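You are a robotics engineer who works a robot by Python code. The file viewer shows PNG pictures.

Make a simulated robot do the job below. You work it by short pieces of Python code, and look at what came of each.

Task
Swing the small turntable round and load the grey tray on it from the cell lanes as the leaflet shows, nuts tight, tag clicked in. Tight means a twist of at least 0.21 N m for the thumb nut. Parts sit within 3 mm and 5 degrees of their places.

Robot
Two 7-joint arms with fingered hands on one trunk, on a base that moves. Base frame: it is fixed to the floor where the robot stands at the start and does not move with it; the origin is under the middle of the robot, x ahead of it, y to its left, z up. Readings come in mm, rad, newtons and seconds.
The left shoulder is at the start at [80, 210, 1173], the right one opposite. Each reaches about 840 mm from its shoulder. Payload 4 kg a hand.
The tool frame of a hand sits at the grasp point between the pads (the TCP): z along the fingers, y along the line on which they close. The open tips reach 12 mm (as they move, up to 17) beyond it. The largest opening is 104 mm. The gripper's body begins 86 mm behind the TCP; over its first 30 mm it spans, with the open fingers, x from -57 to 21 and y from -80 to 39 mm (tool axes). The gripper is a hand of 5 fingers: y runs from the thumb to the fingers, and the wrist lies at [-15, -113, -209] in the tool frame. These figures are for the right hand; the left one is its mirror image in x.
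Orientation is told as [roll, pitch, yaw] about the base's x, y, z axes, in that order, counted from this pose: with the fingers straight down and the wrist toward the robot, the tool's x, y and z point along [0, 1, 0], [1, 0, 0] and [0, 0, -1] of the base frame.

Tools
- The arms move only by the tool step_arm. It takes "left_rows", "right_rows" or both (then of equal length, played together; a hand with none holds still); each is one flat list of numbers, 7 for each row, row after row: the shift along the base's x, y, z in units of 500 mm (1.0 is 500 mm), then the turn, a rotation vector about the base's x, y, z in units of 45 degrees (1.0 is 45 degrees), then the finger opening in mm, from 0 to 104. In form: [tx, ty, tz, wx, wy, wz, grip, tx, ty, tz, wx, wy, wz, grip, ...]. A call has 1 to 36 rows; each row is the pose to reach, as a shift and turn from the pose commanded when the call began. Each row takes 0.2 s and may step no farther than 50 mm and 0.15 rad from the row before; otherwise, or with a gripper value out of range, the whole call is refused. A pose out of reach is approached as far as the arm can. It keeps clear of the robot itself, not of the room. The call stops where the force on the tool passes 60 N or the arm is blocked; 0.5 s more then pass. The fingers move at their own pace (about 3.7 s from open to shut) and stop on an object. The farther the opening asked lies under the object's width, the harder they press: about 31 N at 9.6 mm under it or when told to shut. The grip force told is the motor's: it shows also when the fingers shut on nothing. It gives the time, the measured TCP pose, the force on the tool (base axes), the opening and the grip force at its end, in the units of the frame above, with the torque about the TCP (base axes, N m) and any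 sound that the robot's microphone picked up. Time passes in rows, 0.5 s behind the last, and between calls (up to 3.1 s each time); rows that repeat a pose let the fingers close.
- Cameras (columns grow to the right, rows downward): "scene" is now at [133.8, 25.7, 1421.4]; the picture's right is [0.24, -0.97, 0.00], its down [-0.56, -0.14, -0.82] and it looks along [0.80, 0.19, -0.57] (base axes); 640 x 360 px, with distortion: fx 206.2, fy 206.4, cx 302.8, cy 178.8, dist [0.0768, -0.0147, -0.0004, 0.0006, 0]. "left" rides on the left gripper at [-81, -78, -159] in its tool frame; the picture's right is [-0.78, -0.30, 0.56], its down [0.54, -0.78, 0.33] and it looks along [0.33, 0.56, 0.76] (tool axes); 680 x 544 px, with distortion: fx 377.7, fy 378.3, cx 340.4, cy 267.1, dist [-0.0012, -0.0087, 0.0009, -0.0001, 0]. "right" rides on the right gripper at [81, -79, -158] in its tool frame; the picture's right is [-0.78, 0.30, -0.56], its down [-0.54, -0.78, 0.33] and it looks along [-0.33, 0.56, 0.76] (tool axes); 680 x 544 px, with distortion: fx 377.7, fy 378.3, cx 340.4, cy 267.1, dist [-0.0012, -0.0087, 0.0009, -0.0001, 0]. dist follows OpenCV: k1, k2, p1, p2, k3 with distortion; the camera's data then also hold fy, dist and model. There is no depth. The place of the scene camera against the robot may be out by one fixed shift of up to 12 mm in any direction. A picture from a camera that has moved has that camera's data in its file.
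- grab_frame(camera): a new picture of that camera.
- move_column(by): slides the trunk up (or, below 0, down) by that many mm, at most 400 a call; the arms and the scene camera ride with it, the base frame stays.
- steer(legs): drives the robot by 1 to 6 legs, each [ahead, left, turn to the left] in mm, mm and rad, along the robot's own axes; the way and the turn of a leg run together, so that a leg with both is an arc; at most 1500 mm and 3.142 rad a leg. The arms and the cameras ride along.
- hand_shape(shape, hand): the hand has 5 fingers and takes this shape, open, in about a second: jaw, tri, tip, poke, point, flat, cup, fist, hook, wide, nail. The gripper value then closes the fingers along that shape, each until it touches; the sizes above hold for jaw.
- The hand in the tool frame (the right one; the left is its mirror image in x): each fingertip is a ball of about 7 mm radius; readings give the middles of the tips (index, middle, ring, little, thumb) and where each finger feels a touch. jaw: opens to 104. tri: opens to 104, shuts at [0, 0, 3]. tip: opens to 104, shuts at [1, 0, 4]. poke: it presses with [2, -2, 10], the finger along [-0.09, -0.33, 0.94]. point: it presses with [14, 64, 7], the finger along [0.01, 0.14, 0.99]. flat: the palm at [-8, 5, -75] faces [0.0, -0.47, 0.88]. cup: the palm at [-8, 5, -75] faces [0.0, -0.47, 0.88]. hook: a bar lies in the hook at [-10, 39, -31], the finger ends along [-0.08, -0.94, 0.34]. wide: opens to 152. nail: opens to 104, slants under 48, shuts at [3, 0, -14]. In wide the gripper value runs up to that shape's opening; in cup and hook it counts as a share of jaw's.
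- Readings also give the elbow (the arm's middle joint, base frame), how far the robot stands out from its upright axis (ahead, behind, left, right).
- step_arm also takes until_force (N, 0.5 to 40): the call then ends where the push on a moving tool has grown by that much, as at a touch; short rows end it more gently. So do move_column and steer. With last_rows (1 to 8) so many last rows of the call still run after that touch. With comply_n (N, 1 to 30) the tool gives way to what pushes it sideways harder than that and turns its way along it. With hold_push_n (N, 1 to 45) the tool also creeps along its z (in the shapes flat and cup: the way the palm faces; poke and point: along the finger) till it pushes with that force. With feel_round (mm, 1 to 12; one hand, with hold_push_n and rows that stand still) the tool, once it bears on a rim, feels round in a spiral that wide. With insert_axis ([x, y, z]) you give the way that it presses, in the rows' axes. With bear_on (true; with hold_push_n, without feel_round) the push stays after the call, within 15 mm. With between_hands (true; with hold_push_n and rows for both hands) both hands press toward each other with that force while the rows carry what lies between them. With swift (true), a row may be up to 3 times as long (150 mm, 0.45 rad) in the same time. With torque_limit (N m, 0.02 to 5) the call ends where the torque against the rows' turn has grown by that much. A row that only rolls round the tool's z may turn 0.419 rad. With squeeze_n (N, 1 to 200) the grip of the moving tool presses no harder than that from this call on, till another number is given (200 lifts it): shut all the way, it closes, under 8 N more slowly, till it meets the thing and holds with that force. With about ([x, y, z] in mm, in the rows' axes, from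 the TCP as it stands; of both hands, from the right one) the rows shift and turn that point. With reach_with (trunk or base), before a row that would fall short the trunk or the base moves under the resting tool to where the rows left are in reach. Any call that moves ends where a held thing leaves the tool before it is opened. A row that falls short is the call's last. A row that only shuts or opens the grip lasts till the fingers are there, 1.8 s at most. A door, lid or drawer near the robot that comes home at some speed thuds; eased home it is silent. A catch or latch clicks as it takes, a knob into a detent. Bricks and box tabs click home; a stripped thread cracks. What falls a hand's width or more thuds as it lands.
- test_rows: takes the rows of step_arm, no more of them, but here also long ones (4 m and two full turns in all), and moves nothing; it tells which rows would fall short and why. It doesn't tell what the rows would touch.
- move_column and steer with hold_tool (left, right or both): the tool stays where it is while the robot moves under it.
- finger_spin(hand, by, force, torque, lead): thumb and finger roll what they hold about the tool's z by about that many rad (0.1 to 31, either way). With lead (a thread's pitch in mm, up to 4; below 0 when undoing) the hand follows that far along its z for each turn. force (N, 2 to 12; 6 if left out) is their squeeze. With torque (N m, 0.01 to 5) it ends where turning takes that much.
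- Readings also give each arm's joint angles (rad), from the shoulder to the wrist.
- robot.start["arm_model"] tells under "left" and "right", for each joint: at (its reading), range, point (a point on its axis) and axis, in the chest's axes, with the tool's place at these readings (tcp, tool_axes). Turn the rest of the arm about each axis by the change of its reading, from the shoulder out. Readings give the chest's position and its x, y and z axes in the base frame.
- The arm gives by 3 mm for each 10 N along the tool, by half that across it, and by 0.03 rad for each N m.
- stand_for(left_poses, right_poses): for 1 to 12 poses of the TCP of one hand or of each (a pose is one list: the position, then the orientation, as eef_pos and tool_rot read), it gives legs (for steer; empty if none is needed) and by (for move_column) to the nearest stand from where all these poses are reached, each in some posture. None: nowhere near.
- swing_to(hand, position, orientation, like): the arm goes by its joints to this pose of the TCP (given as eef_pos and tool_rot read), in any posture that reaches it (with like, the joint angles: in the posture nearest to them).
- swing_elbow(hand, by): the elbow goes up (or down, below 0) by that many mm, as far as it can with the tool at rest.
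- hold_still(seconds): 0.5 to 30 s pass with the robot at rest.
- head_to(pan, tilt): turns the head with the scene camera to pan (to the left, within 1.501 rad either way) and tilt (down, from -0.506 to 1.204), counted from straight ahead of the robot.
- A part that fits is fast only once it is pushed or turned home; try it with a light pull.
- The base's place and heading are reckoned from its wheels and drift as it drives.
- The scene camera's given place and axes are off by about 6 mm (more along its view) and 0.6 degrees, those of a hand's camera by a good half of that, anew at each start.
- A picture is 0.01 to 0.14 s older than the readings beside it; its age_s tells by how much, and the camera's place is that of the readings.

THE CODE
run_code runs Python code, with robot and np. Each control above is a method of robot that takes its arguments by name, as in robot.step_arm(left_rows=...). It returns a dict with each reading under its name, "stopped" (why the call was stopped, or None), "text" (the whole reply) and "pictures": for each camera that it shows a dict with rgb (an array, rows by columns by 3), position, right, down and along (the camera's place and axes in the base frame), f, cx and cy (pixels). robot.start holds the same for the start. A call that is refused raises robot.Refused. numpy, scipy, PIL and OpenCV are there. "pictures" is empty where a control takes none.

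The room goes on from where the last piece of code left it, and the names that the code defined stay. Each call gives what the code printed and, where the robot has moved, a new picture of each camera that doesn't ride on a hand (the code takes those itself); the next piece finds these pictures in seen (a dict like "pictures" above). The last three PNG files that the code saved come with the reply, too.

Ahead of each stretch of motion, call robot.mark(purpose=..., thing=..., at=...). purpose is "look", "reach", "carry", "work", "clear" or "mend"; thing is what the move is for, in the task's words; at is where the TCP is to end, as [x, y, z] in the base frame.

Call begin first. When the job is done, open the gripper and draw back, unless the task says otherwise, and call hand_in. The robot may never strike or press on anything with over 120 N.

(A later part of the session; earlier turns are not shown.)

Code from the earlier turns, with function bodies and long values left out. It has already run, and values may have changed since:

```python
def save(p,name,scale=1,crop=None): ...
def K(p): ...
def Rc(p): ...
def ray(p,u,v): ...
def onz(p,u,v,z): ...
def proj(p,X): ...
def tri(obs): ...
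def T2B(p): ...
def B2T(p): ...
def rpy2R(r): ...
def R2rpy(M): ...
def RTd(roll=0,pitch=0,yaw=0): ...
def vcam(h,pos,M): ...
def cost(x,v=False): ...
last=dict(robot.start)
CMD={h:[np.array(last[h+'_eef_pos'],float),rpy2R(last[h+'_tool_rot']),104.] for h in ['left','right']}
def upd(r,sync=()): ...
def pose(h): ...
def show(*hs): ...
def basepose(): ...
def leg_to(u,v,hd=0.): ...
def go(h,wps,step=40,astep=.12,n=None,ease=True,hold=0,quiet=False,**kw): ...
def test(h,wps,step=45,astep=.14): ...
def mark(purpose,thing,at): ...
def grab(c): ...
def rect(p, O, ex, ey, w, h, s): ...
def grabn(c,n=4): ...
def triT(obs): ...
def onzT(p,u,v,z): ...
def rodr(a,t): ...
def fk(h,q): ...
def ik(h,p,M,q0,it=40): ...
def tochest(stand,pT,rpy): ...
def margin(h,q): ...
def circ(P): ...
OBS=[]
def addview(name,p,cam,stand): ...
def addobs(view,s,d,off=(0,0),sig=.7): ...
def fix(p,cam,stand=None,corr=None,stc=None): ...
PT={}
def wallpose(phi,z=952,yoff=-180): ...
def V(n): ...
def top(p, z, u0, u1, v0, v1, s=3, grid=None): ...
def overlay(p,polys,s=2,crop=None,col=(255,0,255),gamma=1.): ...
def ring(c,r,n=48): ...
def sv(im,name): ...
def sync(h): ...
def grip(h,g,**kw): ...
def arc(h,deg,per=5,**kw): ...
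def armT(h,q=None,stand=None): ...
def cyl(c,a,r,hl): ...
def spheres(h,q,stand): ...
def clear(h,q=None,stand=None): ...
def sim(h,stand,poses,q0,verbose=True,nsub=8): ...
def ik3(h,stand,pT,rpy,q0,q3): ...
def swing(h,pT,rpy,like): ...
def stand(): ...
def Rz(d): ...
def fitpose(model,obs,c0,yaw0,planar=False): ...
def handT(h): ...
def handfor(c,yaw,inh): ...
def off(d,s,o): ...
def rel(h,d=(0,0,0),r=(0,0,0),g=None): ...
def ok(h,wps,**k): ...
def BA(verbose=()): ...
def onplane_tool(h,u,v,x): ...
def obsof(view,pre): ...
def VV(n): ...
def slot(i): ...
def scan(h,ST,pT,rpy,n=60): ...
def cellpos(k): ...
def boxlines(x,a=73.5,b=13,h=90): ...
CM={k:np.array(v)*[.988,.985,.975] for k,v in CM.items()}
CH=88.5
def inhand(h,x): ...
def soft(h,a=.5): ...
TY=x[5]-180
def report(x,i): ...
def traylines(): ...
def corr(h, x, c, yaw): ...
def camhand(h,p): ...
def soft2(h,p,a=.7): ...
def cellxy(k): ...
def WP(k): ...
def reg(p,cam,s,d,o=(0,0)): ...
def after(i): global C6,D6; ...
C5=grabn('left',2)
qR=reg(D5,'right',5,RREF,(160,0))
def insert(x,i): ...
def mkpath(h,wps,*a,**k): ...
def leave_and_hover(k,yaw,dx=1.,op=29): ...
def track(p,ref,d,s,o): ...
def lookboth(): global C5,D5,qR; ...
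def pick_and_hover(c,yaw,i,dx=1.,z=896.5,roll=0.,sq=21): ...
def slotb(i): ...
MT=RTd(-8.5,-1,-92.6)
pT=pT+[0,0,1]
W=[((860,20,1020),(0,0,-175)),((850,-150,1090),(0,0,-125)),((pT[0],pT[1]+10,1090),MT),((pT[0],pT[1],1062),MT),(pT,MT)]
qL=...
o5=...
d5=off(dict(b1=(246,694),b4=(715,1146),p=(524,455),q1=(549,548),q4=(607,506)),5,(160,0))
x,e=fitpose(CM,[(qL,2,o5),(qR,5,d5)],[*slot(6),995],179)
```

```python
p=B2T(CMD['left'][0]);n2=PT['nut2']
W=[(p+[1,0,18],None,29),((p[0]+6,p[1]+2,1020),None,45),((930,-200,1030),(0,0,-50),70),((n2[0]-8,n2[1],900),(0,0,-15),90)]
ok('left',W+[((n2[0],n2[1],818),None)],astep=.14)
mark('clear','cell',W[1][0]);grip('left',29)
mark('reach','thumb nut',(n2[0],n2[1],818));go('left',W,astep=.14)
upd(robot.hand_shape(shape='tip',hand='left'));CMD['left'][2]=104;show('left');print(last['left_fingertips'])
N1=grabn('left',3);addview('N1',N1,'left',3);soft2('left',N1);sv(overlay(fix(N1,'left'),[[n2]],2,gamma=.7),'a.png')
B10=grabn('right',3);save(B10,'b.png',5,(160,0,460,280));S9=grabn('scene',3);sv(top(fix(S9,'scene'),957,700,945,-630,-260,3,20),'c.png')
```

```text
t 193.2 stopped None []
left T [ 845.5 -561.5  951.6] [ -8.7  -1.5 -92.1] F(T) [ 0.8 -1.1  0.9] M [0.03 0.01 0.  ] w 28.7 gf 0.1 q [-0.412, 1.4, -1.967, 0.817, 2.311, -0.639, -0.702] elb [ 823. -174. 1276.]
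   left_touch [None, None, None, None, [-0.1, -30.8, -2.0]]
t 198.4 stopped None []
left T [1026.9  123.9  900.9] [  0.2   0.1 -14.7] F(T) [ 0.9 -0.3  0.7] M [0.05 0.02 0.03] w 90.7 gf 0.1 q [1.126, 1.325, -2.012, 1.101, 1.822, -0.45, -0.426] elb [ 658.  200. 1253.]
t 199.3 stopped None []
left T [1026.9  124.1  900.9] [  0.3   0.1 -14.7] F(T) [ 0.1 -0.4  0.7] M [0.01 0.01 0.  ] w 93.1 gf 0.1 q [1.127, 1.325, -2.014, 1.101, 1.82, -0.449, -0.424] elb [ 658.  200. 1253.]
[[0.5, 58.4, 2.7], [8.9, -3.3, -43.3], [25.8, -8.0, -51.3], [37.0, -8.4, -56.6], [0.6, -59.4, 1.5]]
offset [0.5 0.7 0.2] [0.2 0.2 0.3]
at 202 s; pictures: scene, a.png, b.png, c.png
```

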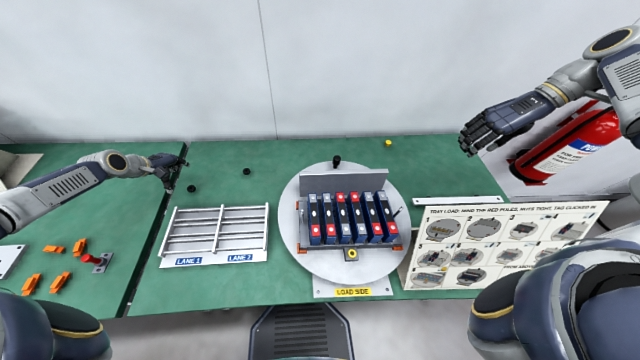

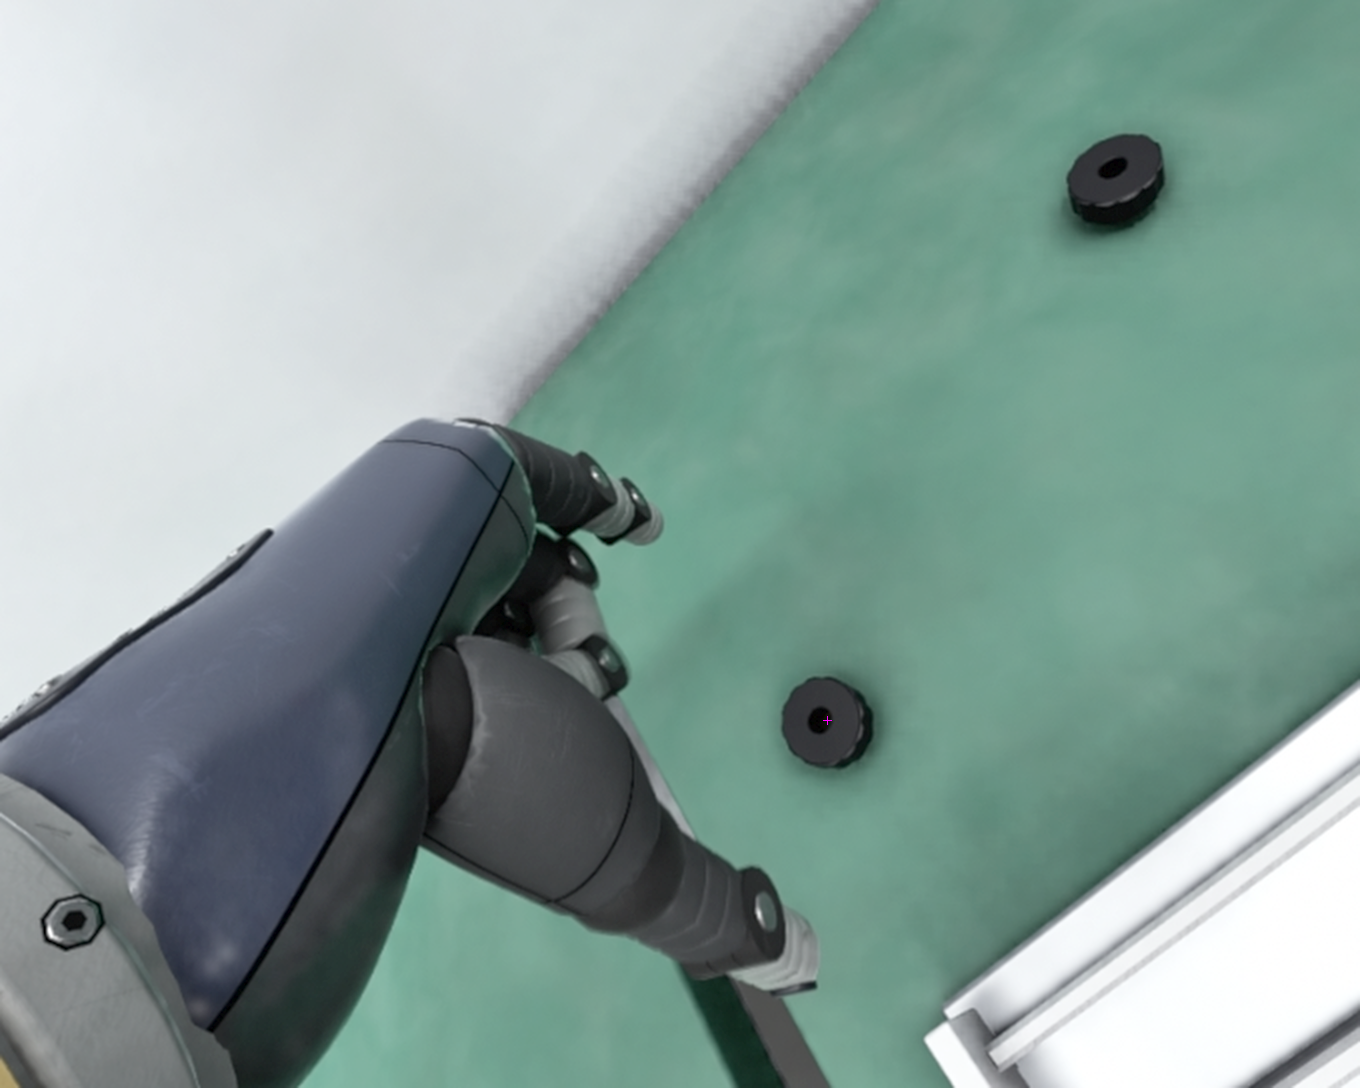

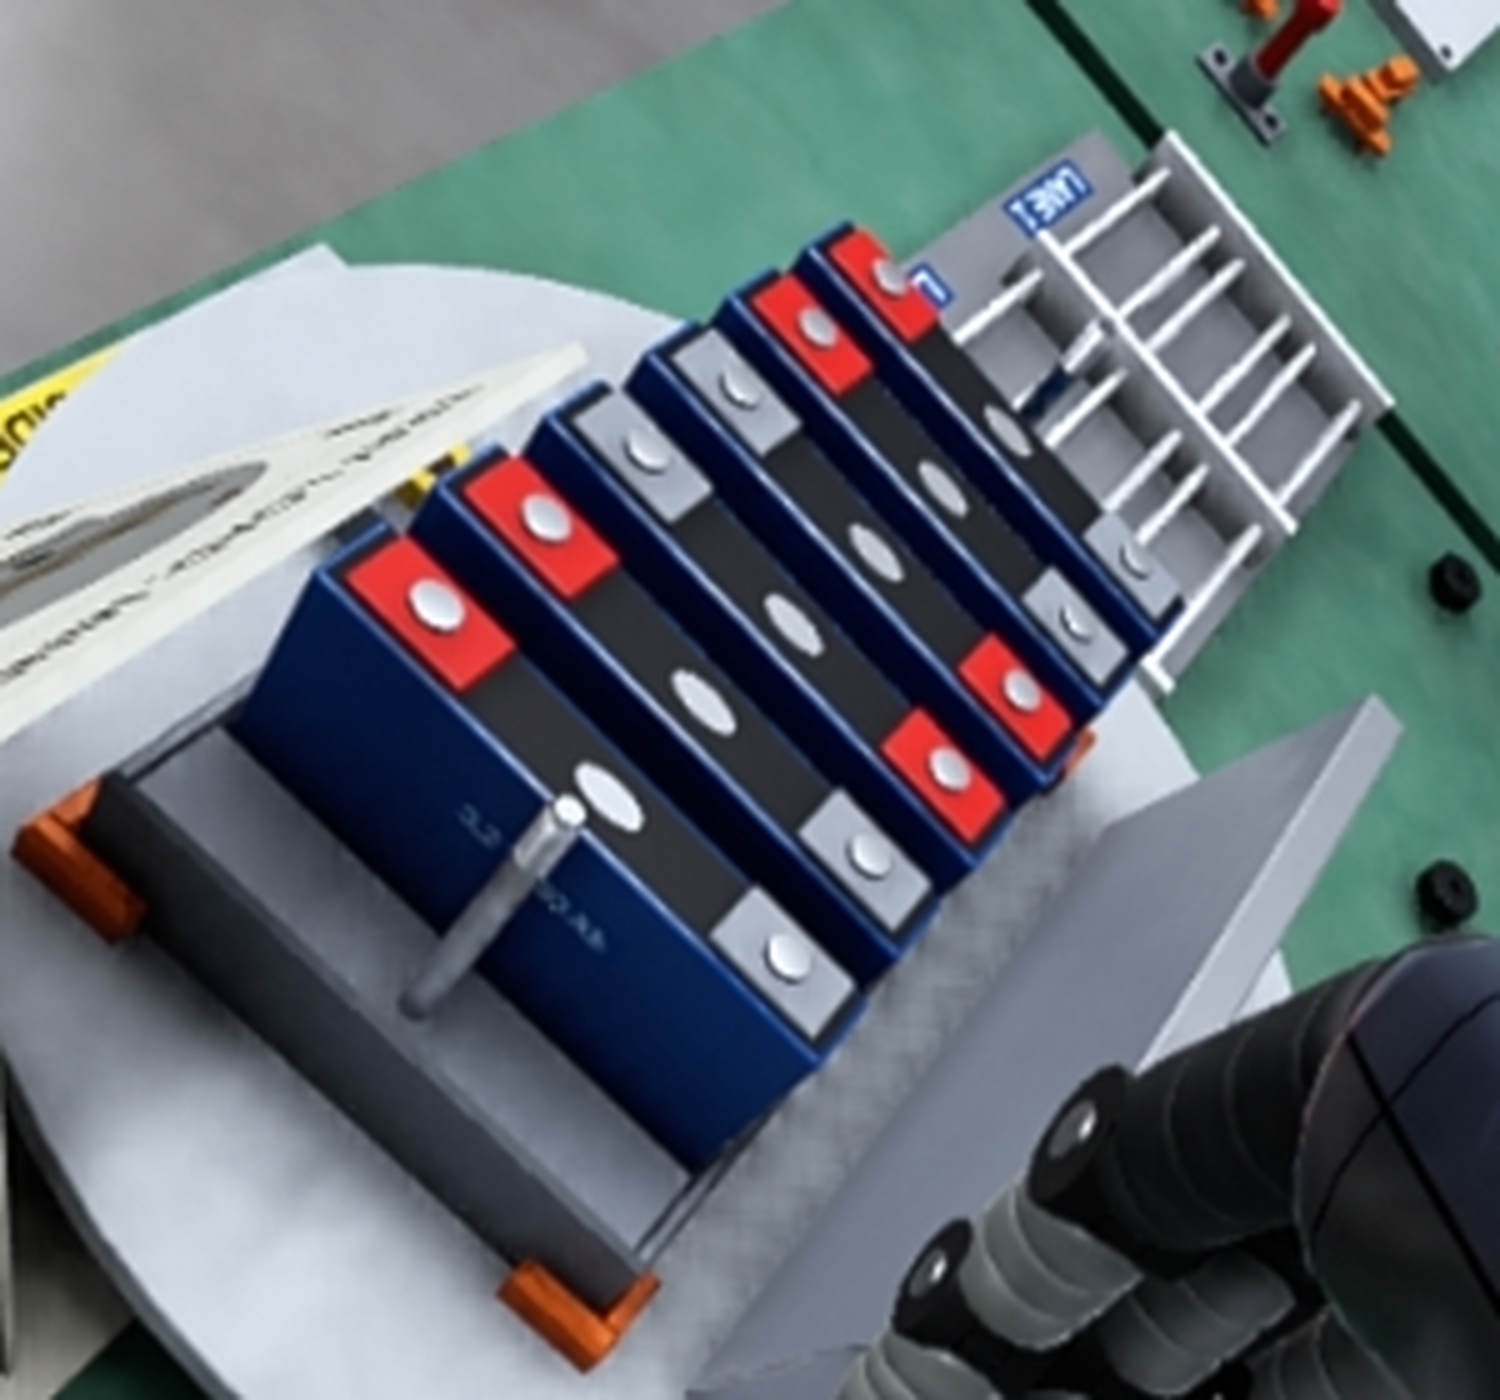

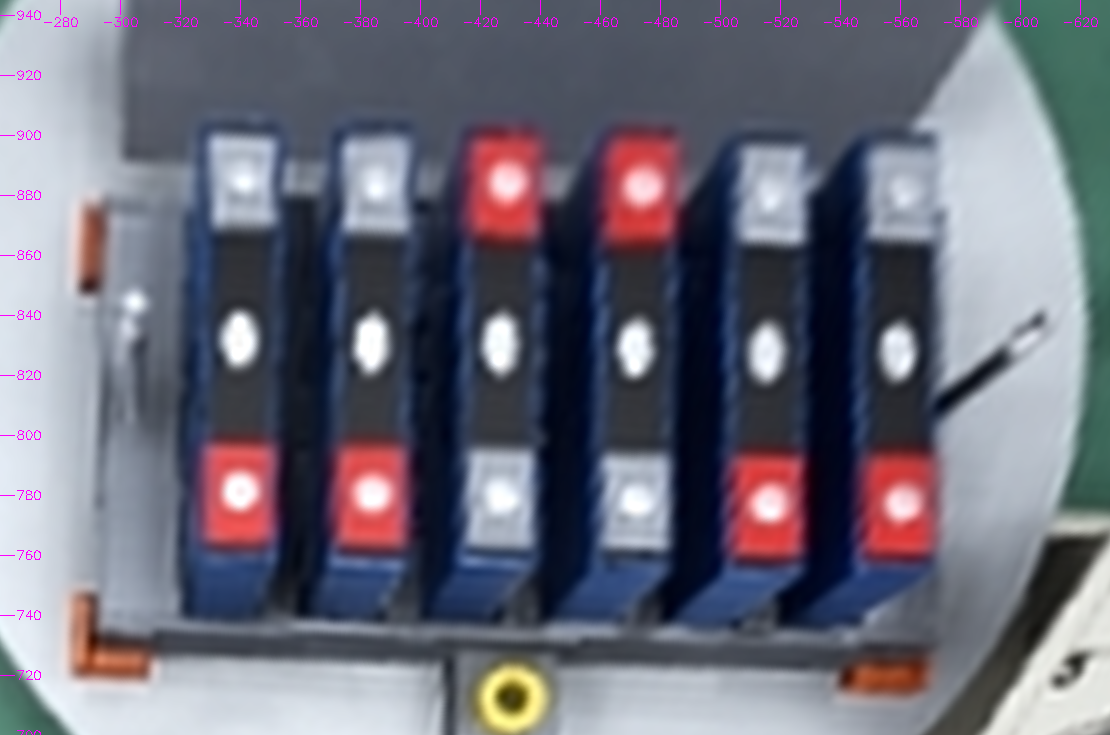

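```python
import inspect
show('left');show('right');print(stand())
```

```text
t 199.3 stopped None []
left T [1026.9  124.1  900.9] [  0.3   0.1 -14.7] F(T) [ 0.1 -0.4  0.7] M [0.01 0.01 0.  ] w 93.1 gf 0.1 q [1.127, 1.325, -2.014, 1.101, 1.82, -0.449, -0.424] elb [ 658.  200. 1253.]
t 199.3 stopped None []
right T [ 918.3 -772.4 1108.3] [-0.2 -0.2 99.9] F(T) [ 0.5  0.5 -1.3] M [ 0.03 -0.01 -0.01] w 42.9 gf 0.0 q [1.028, 1.576, -1.583, 0.548, 2.124, -1.946, -2.131] elb [ 674. -759. 1321.]
(np.float64(462.81809892620254), np.float64(-278.8776590420584), np.float64(1319.2), np.float64(-0.6134070592584587))
at 202 s; pictures: none, as the robot has not moved
```

```python
pL=grabn('left',4);pR=grabn('right',3);pS=grabn('scene',3)
save(pL,'a.png',2);save(pR,'b.png',2);save(pS,'c.png',2)
print(last['text'])
```

```text
t: 199.3
left_eef_pos: [945.7, 418.9, 900.9]
left_tool_rot: [0.005, 0.001, 0.04]
left_wrist_force: [0.2, -0.4, 0.7]
left_ft_torque: [0.01, 0.01, 0.0]
left_width: 93.1
left_grip_force: 0.1
left_shape: tip
left_fingertips: [[0.5, 58.4, 2.7], [8.9, -3.3, -43.3], [25.8, -8.0, -51.3], [37.0, -8.4, -56.6], [0.6, -59.4, 1.5]]
left_joint angles: [1.127, 1.325, -2.014, 1.101, 1.82, -0.449, -0.424]
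left_elbow: [571.1, 383.6, 1252.7]
right_eef_pos: [1104.0, -470.2, 1108.3]
right_tool_rot: [-0.004, -0.004, 2.041]
right_wrist_force: [0.3, 0.6, -1.3]
right_ft_torque: [0.03, 0.0, -0.01]
right_width: 42.9
right_grip_force: 0.0
right_shape: jaw
right_fingertips: [[6.1, 27.9, 3.6], [-10.7, 28.2, 3.1], [-28.1, 29.3, 0.8], [-41.7, 31.0, -11.1], [0.2, -28.7, 3.0]]
right_joint angles: [1.028, 1.576, -1.583, 0.548, 2.124, -1.946, -2.131]
right_elbow: [866.3, -528.6, 1320.7]
trunk travel left (down, up): [-694.0, 146.0]
robot x, y, heading: [524.0, -132.6, 0.286]
stands out: [627.0, 270.0, 539.0, 655.0]
chest position: [527.0, -130.5, 1319.2]
chest axes: [[0.9592, 0.2826, -0.0026], [-0.2826, 0.9592, 0.0002], [0.0026, 0.0006, 1.0]]
head pan, tilt: [-0.051, 0.977]
at 206 s; pictures: a.png, b.png, c.png
```

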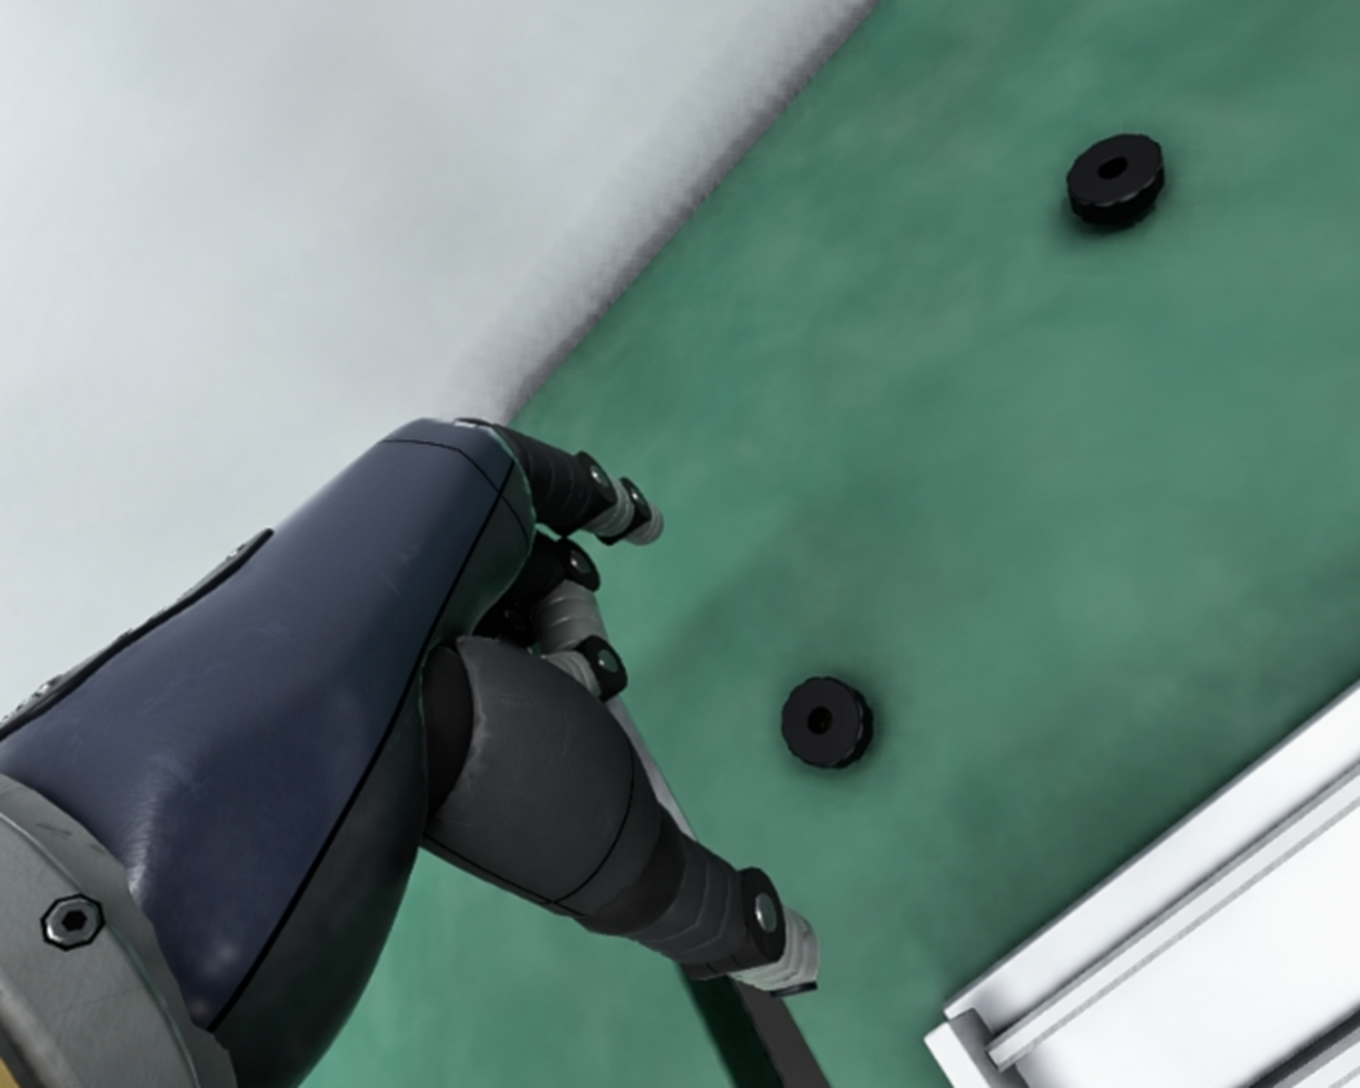

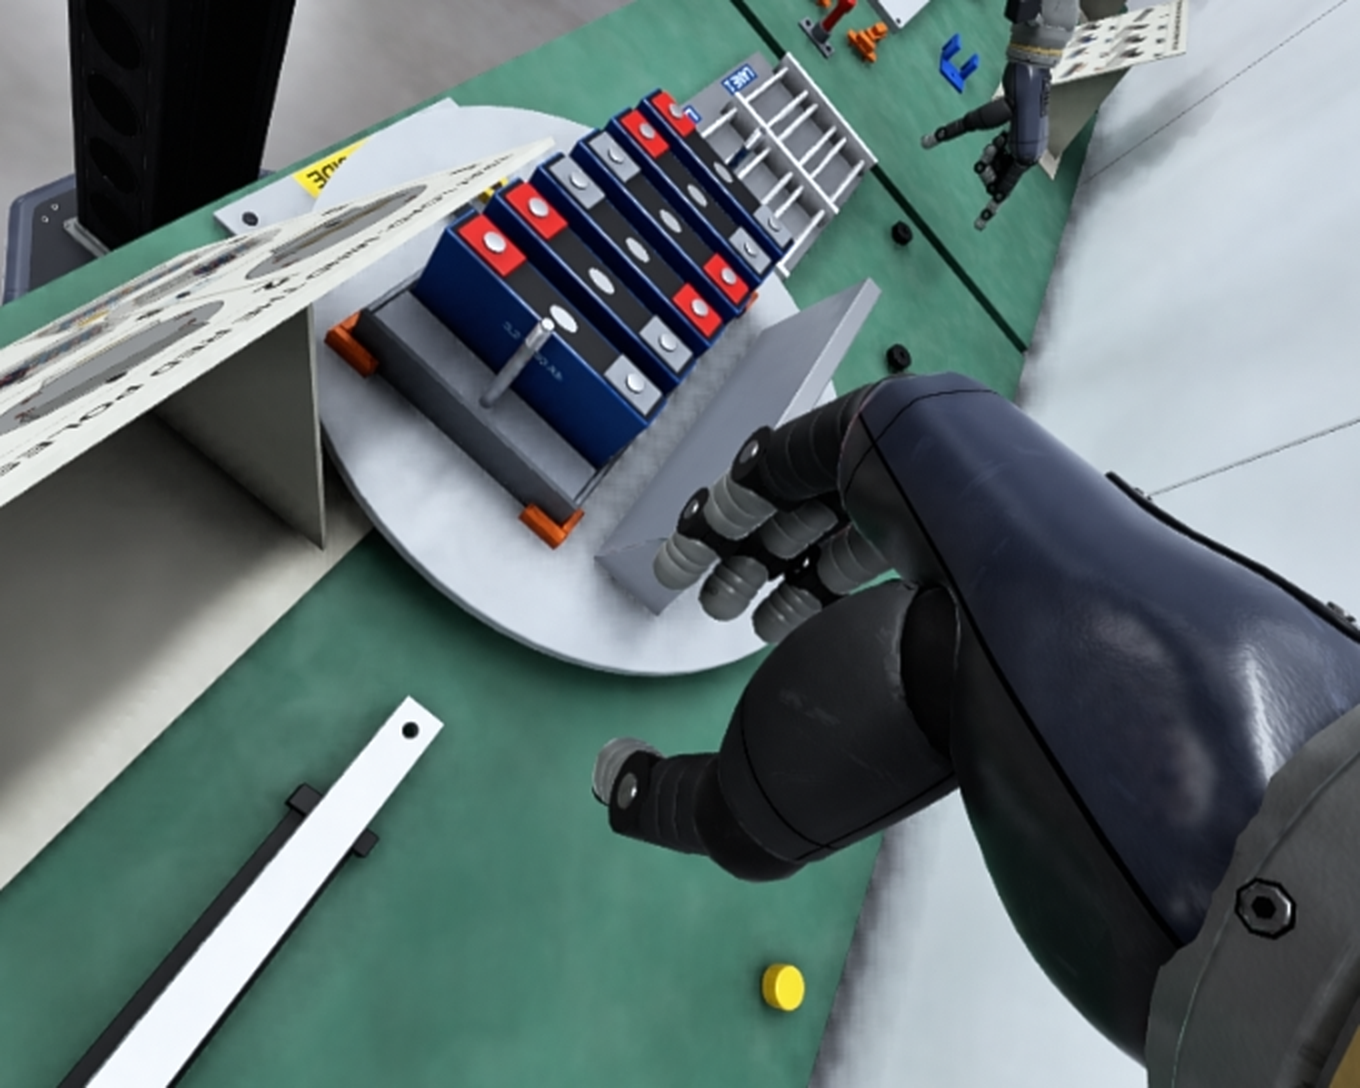

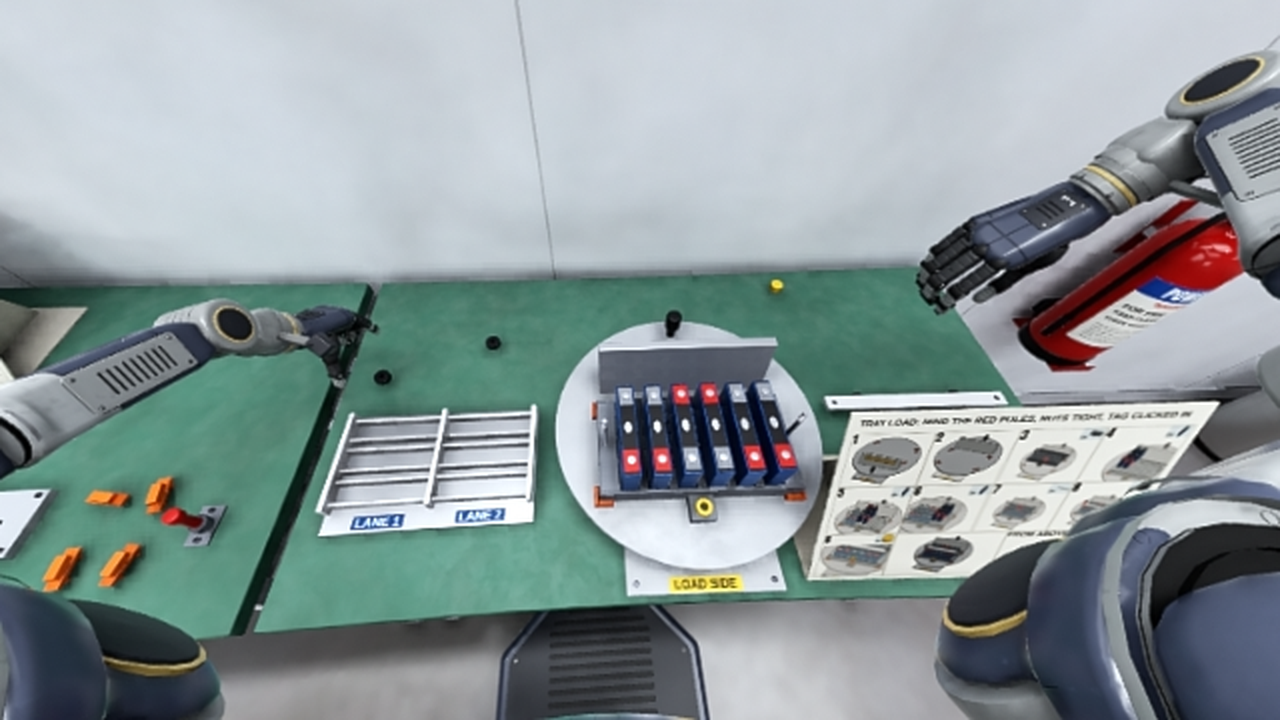

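```python
qL=fix(pL,'left');qR=fix(pR,'right');qS=fix(pS,'scene')
for z in (807,815,819,823):
    print(z,onzT(qL,819.5/2-.5,720.5/2-.5,z),onzT(qL,1112.5/2-.5,167.5/2-.5,z))
a=overlay(qL,[],8,(375,322,455,402),gamma=.5);b=overlay(qL,[],8,(518,50,598,130),gamma=.5)
sv(np.hstack([a,b]),'a.png')
a=overlay(qR,[],16,(431,97,471,137),gamma=.5);b=overlay(qR,[],16,(429,158,469,198),gamma=.5)
sv(np.hstack([a,b]),'b.png')
print([k for k in PT if 'nut' in k.lower()],[ (o[0],o[1]) for o in OBS if 'nut' in o[1].lower()])
```

```text
807 [1039.1  128.4  807. ] [1115.9  -89.6  807. ]
815 [1035.8  126.4  815. ] [1110.3  -84.8  815. ]
819 [1034.2  125.4  819. ] [1107.4  -82.4  819. ]
823 [1032.6  124.4  823. ] [1104.6  -80.   823. ]
['nut1', 'nut2'] [('S', 'nut1'), ('L', 'nut1'), ('L1', 'nut1'), ('S2', 'nut1'), ('LF1', 'nut1'), ('P2s', 'nut1'), ('P2s', 'nut2'), ('P3s', 'nut1'), ('P3s', 'nut2'), ('P3L', 'nut1'), ('P2L', 'nut1'), ('A4', 'nut1'), ('A4', 'nut2'), ('A5', 'nut2'), ('B5', 'nut2'), ('B8', 'nut1'), ('B8', 'nut2'), ('A9', 'nut1'), ('B9', 'nut1'), ('B9', 'nut2'), ('S7', 'nut1'), ('S7', 'nut2')]
at 206 s; pictures: a.png, b.png
```

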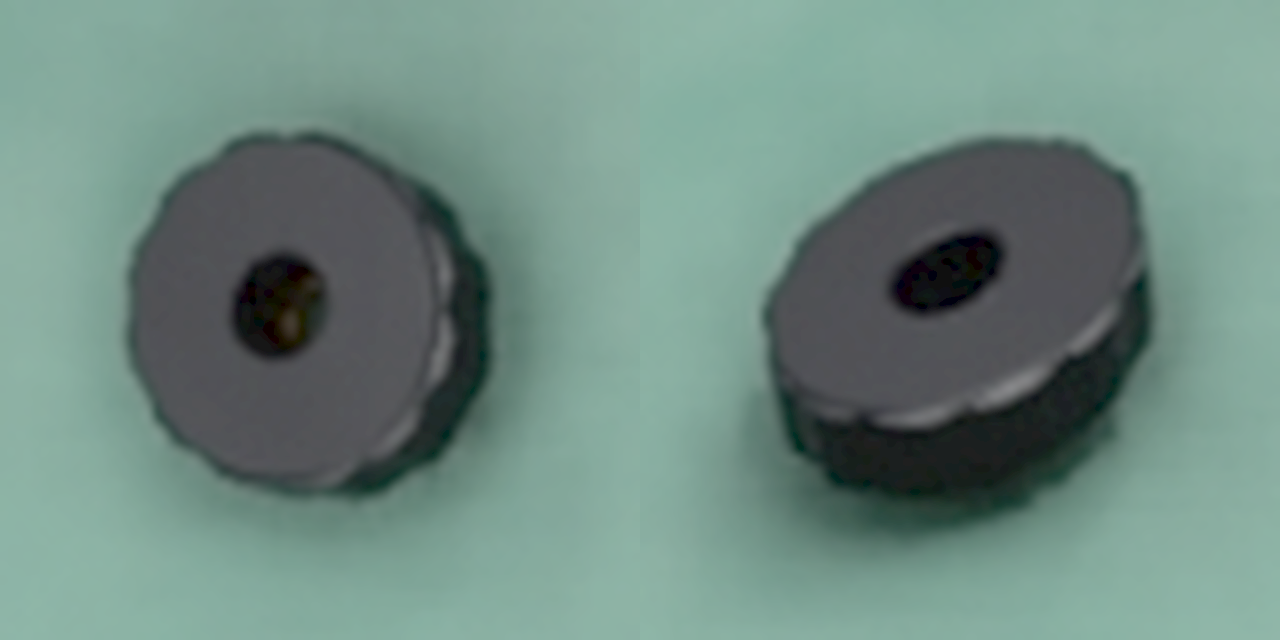

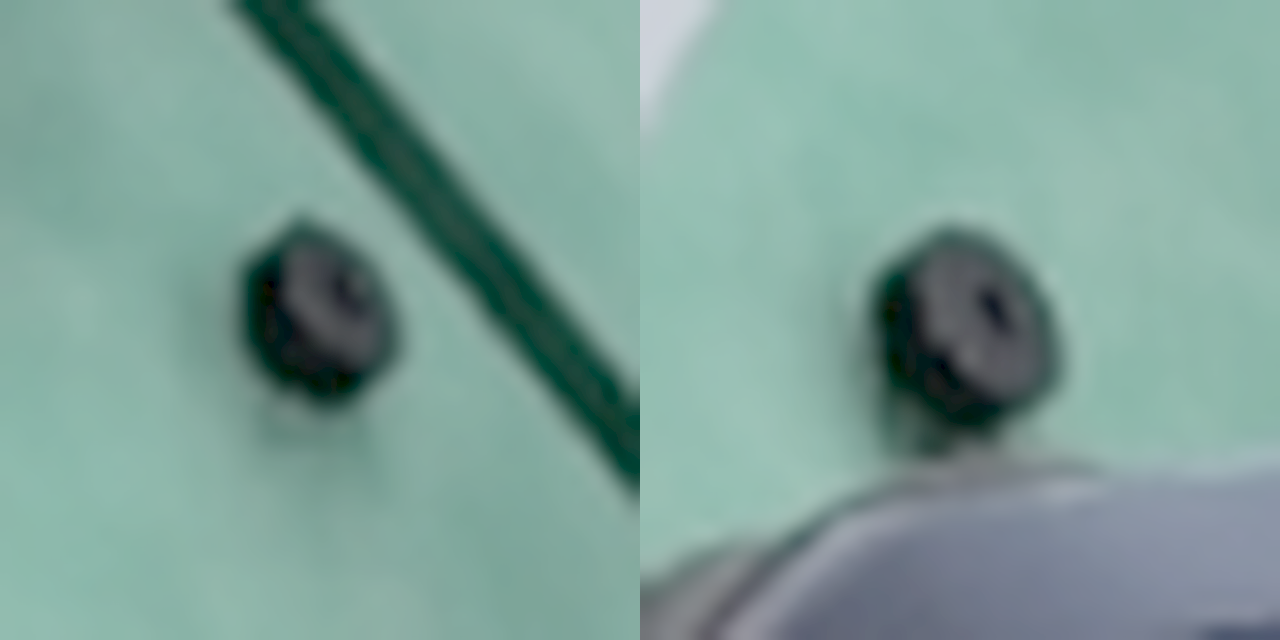

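```python
px=lambda u,v,s,o:((u+.5)/s-.5+o[0],(v+.5)/s-.5+o[1])
n2=triT([(qL,*px(280,305,8,(375,322))),(qR,*px(345,290,16,(431,97)))]);n1=triT([(qL,*px(948-640,273,8,(518,50))),(qR,*px(991-640,308,16,(429,158)))])
print(n2,n1)
N2=onzT(qL,*px(280,305,8,(375,322)),820);N1=onzT(qL,*px(308,273,8,(518,50)),820)
mk=lambda c,r=16,h=12:[ring(c,r),ring(np.array(c)-[0,0,h],r),ring(c,4.6)]
a=overlay(qL,mk(N2),8,(375,322,455,402),gamma=.5);b=overlay(qL,mk(N1),8,(518,50,598,130),gamma=.5)
sv(np.hstack([a,b]),'a.png');print(N2,N1,camhand('left',pL)[0],B2T(CMD['left'][0]))
```

```text
(array([1032.7,  124.5,  821.6]), [0.3, 0.3]) (array([1106. ,  -81.4,  820.2]), [0.1, 0.1])
[1033.7  125.   820. ] [1106.3  -81.6  820. ] [1027.458  126.386  899.552] [1027.01   125.039  900.158]
at 206 s; pictures: a.png
```

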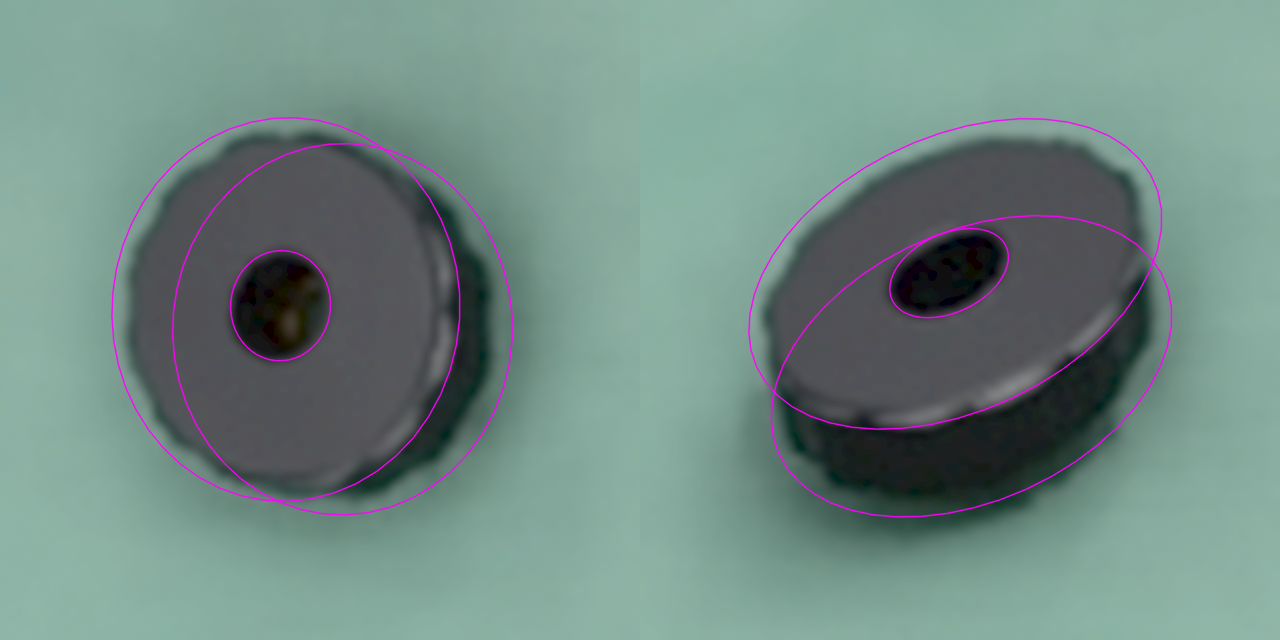

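```python
G=np.array([1033.3,124.3,820.5])
W=[((1032.5,124.4,845),(0,0,-15),42),(G,(0,0,-15),42)]
ok('left',W);mark('reach','thumb nut',G)
go('left',W,n=10)
pL=grabn('left',3);qL=fix(pL,'left');print(last['left_fingertips'],camhand('left',pL)[0])
def tips(h,p=None):
    hp,hM=camhand(h,p) if p is not None else handT(h)
    return hp+np.array(last[h+'_fingertips'])@hM.T
def ball(q,c,r=7):
    d=c-B2T(q['position']);d/=np.linalg.norm(d);a=np.cross(d,[0,0,1]);a/=np.linalg.norm(a);b=np.cross(d,a);t=np.linspace(0,2*np.pi,40)[:,None]
    return c+r*(a*np.cos(t)+b*np.sin(t))
tp=tips('left',pL);print(tp[[0,4]])
sv(overlay(qL,mk(N2,14.7)+[ball(qL,tp[0]),ball(qL,tp[4])],5,(240,230,440,430),gamma=.6),'a.png')
```

```text
t 211.0 stopped None []
left T [1032.8  124.7  820.2] [ -0.2   0.2 -15.2] F(T) [0.4 1.  0.1] M [-0.02  0.01 -0.01] w 41.3 gf 0.1 q [1.037, 1.089, -1.892, 0.82, 1.888, -0.454, -0.723] elb [ 668.  172. 1184.]
[[-0.9, 28.4, 3.6], [9.1, -3.5, -47.5], [25.2, -7.2, -55.1], [36.5, -7.1, -61.8], [0.9, -28.8, 3.7]] [1033.404  124.649  820.302]
[[1060.552  116.311  816.585]
 [1005.831  133.066  816.721]]
at 211 s; pictures: scene, a.png
```

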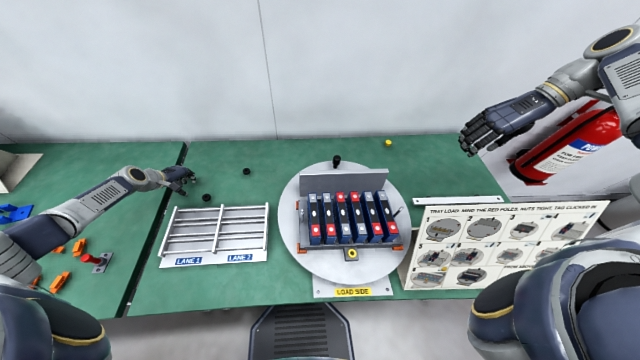

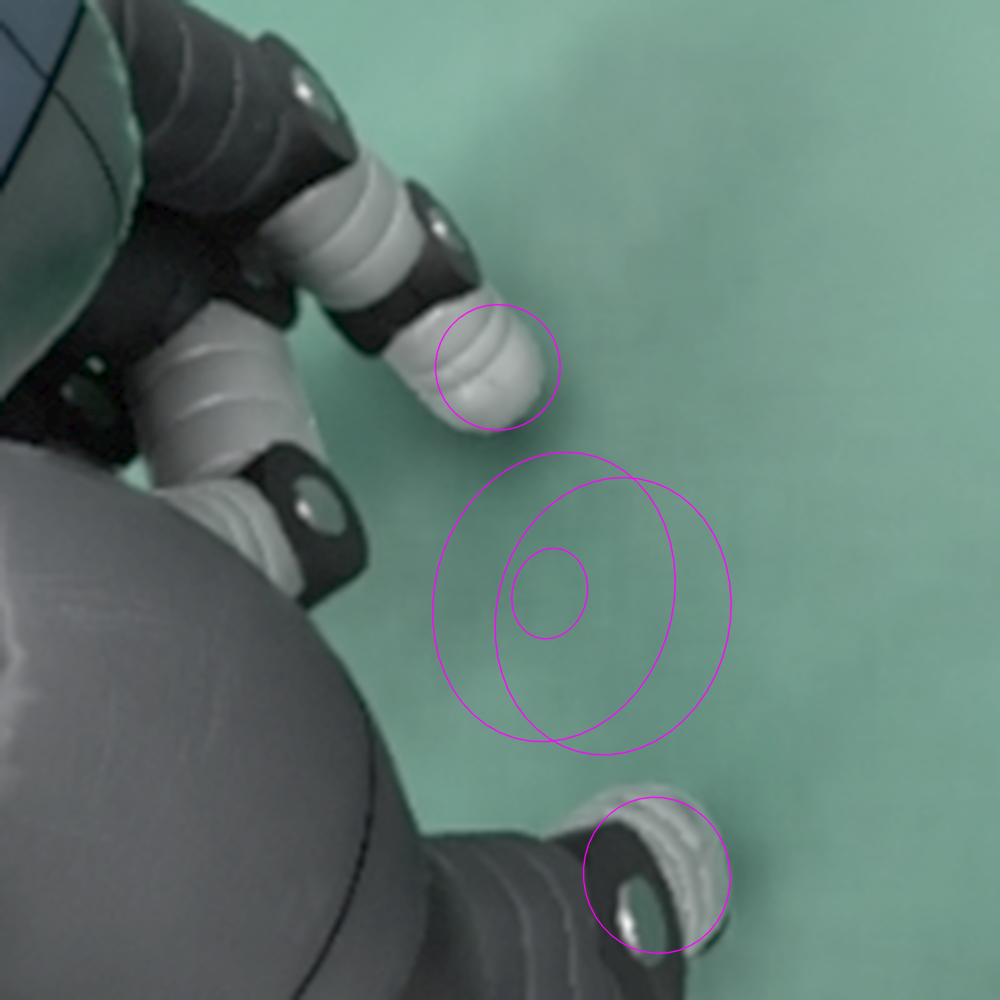

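```python
print(last['text'])
pL=grabn('left',3);pR=grabn('right',3);pS2=grabn('scene',3);qL=fix(pL,'left');qR=fix(pR,'right')
save(pL,'a.png',2);save(pR,'b.png',5,(380,40,560,200))
```

```text
t: 211.0
left_eef_pos: [951.2, 421.2, 820.2]
left_tool_rot: [-0.003, 0.003, 0.032]
left_wrist_force: [0.1, 1.1, 0.1]
left_ft_torque: [-0.02, 0.0, -0.01]
left_width: 41.3
left_grip_force: 0.1
left_shape: tip
left_fingertips: [[-0.9, 28.4, 3.6], [9.1, -3.5, -47.5], [25.2, -7.2, -55.1], [36.5, -7.1, -61.8], [0.9, -28.8, 3.7]]
left_joint angles: [1.037, 1.089, -1.892, 0.82, 1.888, -0.454, -0.723]
left_elbow: [588.6, 359.7, 1184.5]
right_eef_pos: [1104.0, -470.3, 1108.3]
right_tool_rot: [-0.004, -0.004, 2.041]
right_wrist_force: [0.7, 0.4, -1.1]
right_ft_torque: [0.0, 0.0, 0.02]
right_width: 42.9
right_grip_force: 0.1
right_shape: jaw
right_fingertips: [[6.1, 27.9, 3.6], [-10.7, 28.2, 3.1], [-28.1, 29.3, 0.8], [-41.7, 31.0, -11.1], [0.2, -28.7, 3.0]]
right_joint angles: [1.028, 1.578, -1.583, 0.548, 2.124, -1.946, -2.129]
right_elbow: [865.2, -531.6, 1321.8]
left joints allow a turn about the tool's z of: [0.698, 0.0]
trunk travel left (down, up): [-694.0, 146.0]
robot x, y, heading: [524.0, -132.6, 0.286]
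stands out: [617.0, 270.0, 518.0, 655.0]
chest position: [526.4, -132.0, 1318.1]
chest axes: [[0.9592, 0.2826, -0.0027], [-0.2826, 0.9592, 0.0003], [0.0027, 0.0005, 1.0]]
head pan, tilt: [-0.051, 0.977]
at 211 s; pictures: a.png, b.png
```

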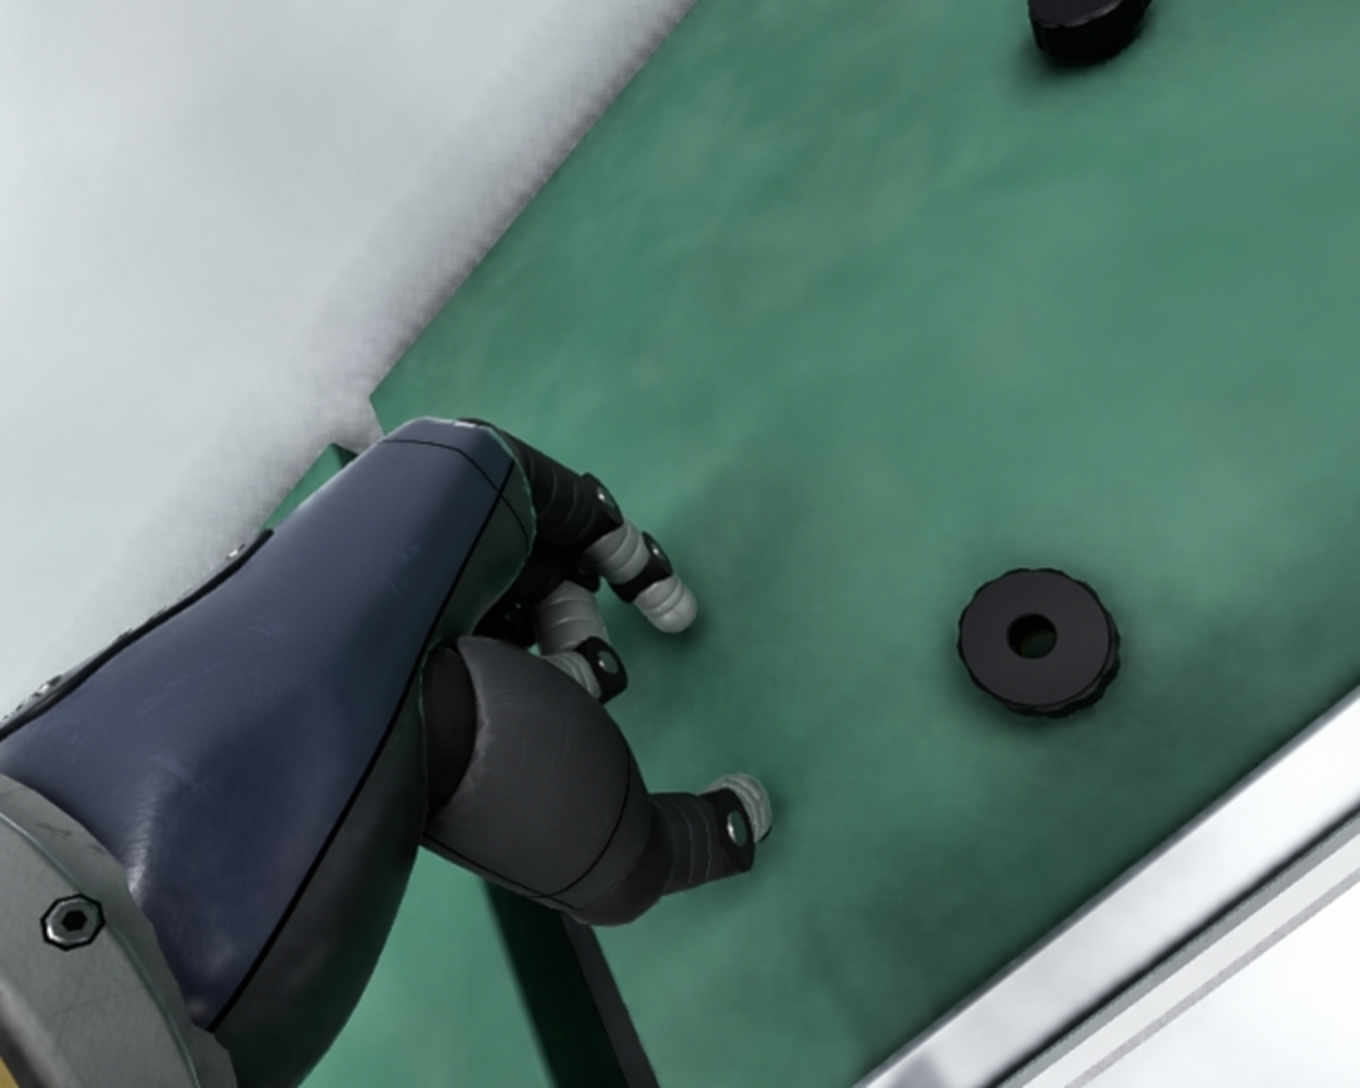

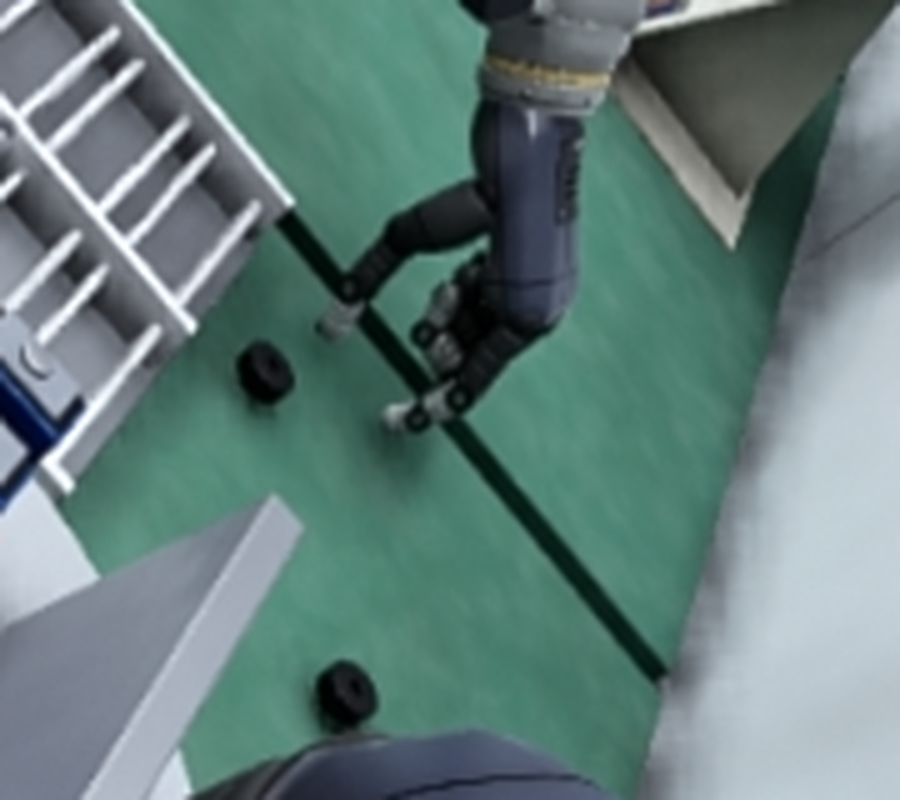

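```python
import copy
keep=copy.deepcopy(CMD['left'])
CMD['left']=[T2B([1027.01,125.039,900.158]),RTd(0,0,-15),104]
rows,end=mkpath('left',W,40,.12,10,True);print((rows*[500,500,500,45,45,45,1]).round(1))
CMD['left']=keep
n2=triT([(qL,*px(1031,636,2,(0,0))),(qR,*px(275,368,5,(380,40)))]);print(n2)
N2=onzT(qL,*px(1031,636,2,(0,0)),820.5);print(N2)
a=overlay(qL,mk(N2,14.7),7,(470,270,570,370),gamma=.5);b=overlay(qL,mk(N1,14.7),7,(500,0,600,100),gamma=.5)
sv(np.hstack([a,b]),'a.png')
```

```text
[[  0.6   0.1  -4.4   0.    0.    0.   99. ]
 [  1.8   0.3 -13.2   0.    0.    0.   89.1]
 [  2.8   0.5 -22.1   0.    0.    0.   79.2]
 [  3.7   0.7 -30.9   0.    0.    0.   69.2]
 [  4.5   0.8 -39.7   0.    0.    0.   59.3]
 [  5.1   0.9 -48.6   0.    0.    0.   49.4]
 [  5.5   1.  -57.5   0.    0.    0.   42. ]
 [  5.9   1.1 -66.3   0.    0.    0.   42. ]
 [  6.2   1.1 -75.2   0.    0.    0.   42. ]
 [  6.2   1.1 -79.7   0.    0.    0.   42. ]]
(array([989.6,  58. , 821. ]), [0.6, 0.6])
[989.1  58.  820.5]
at 211 s; pictures: a.png
```

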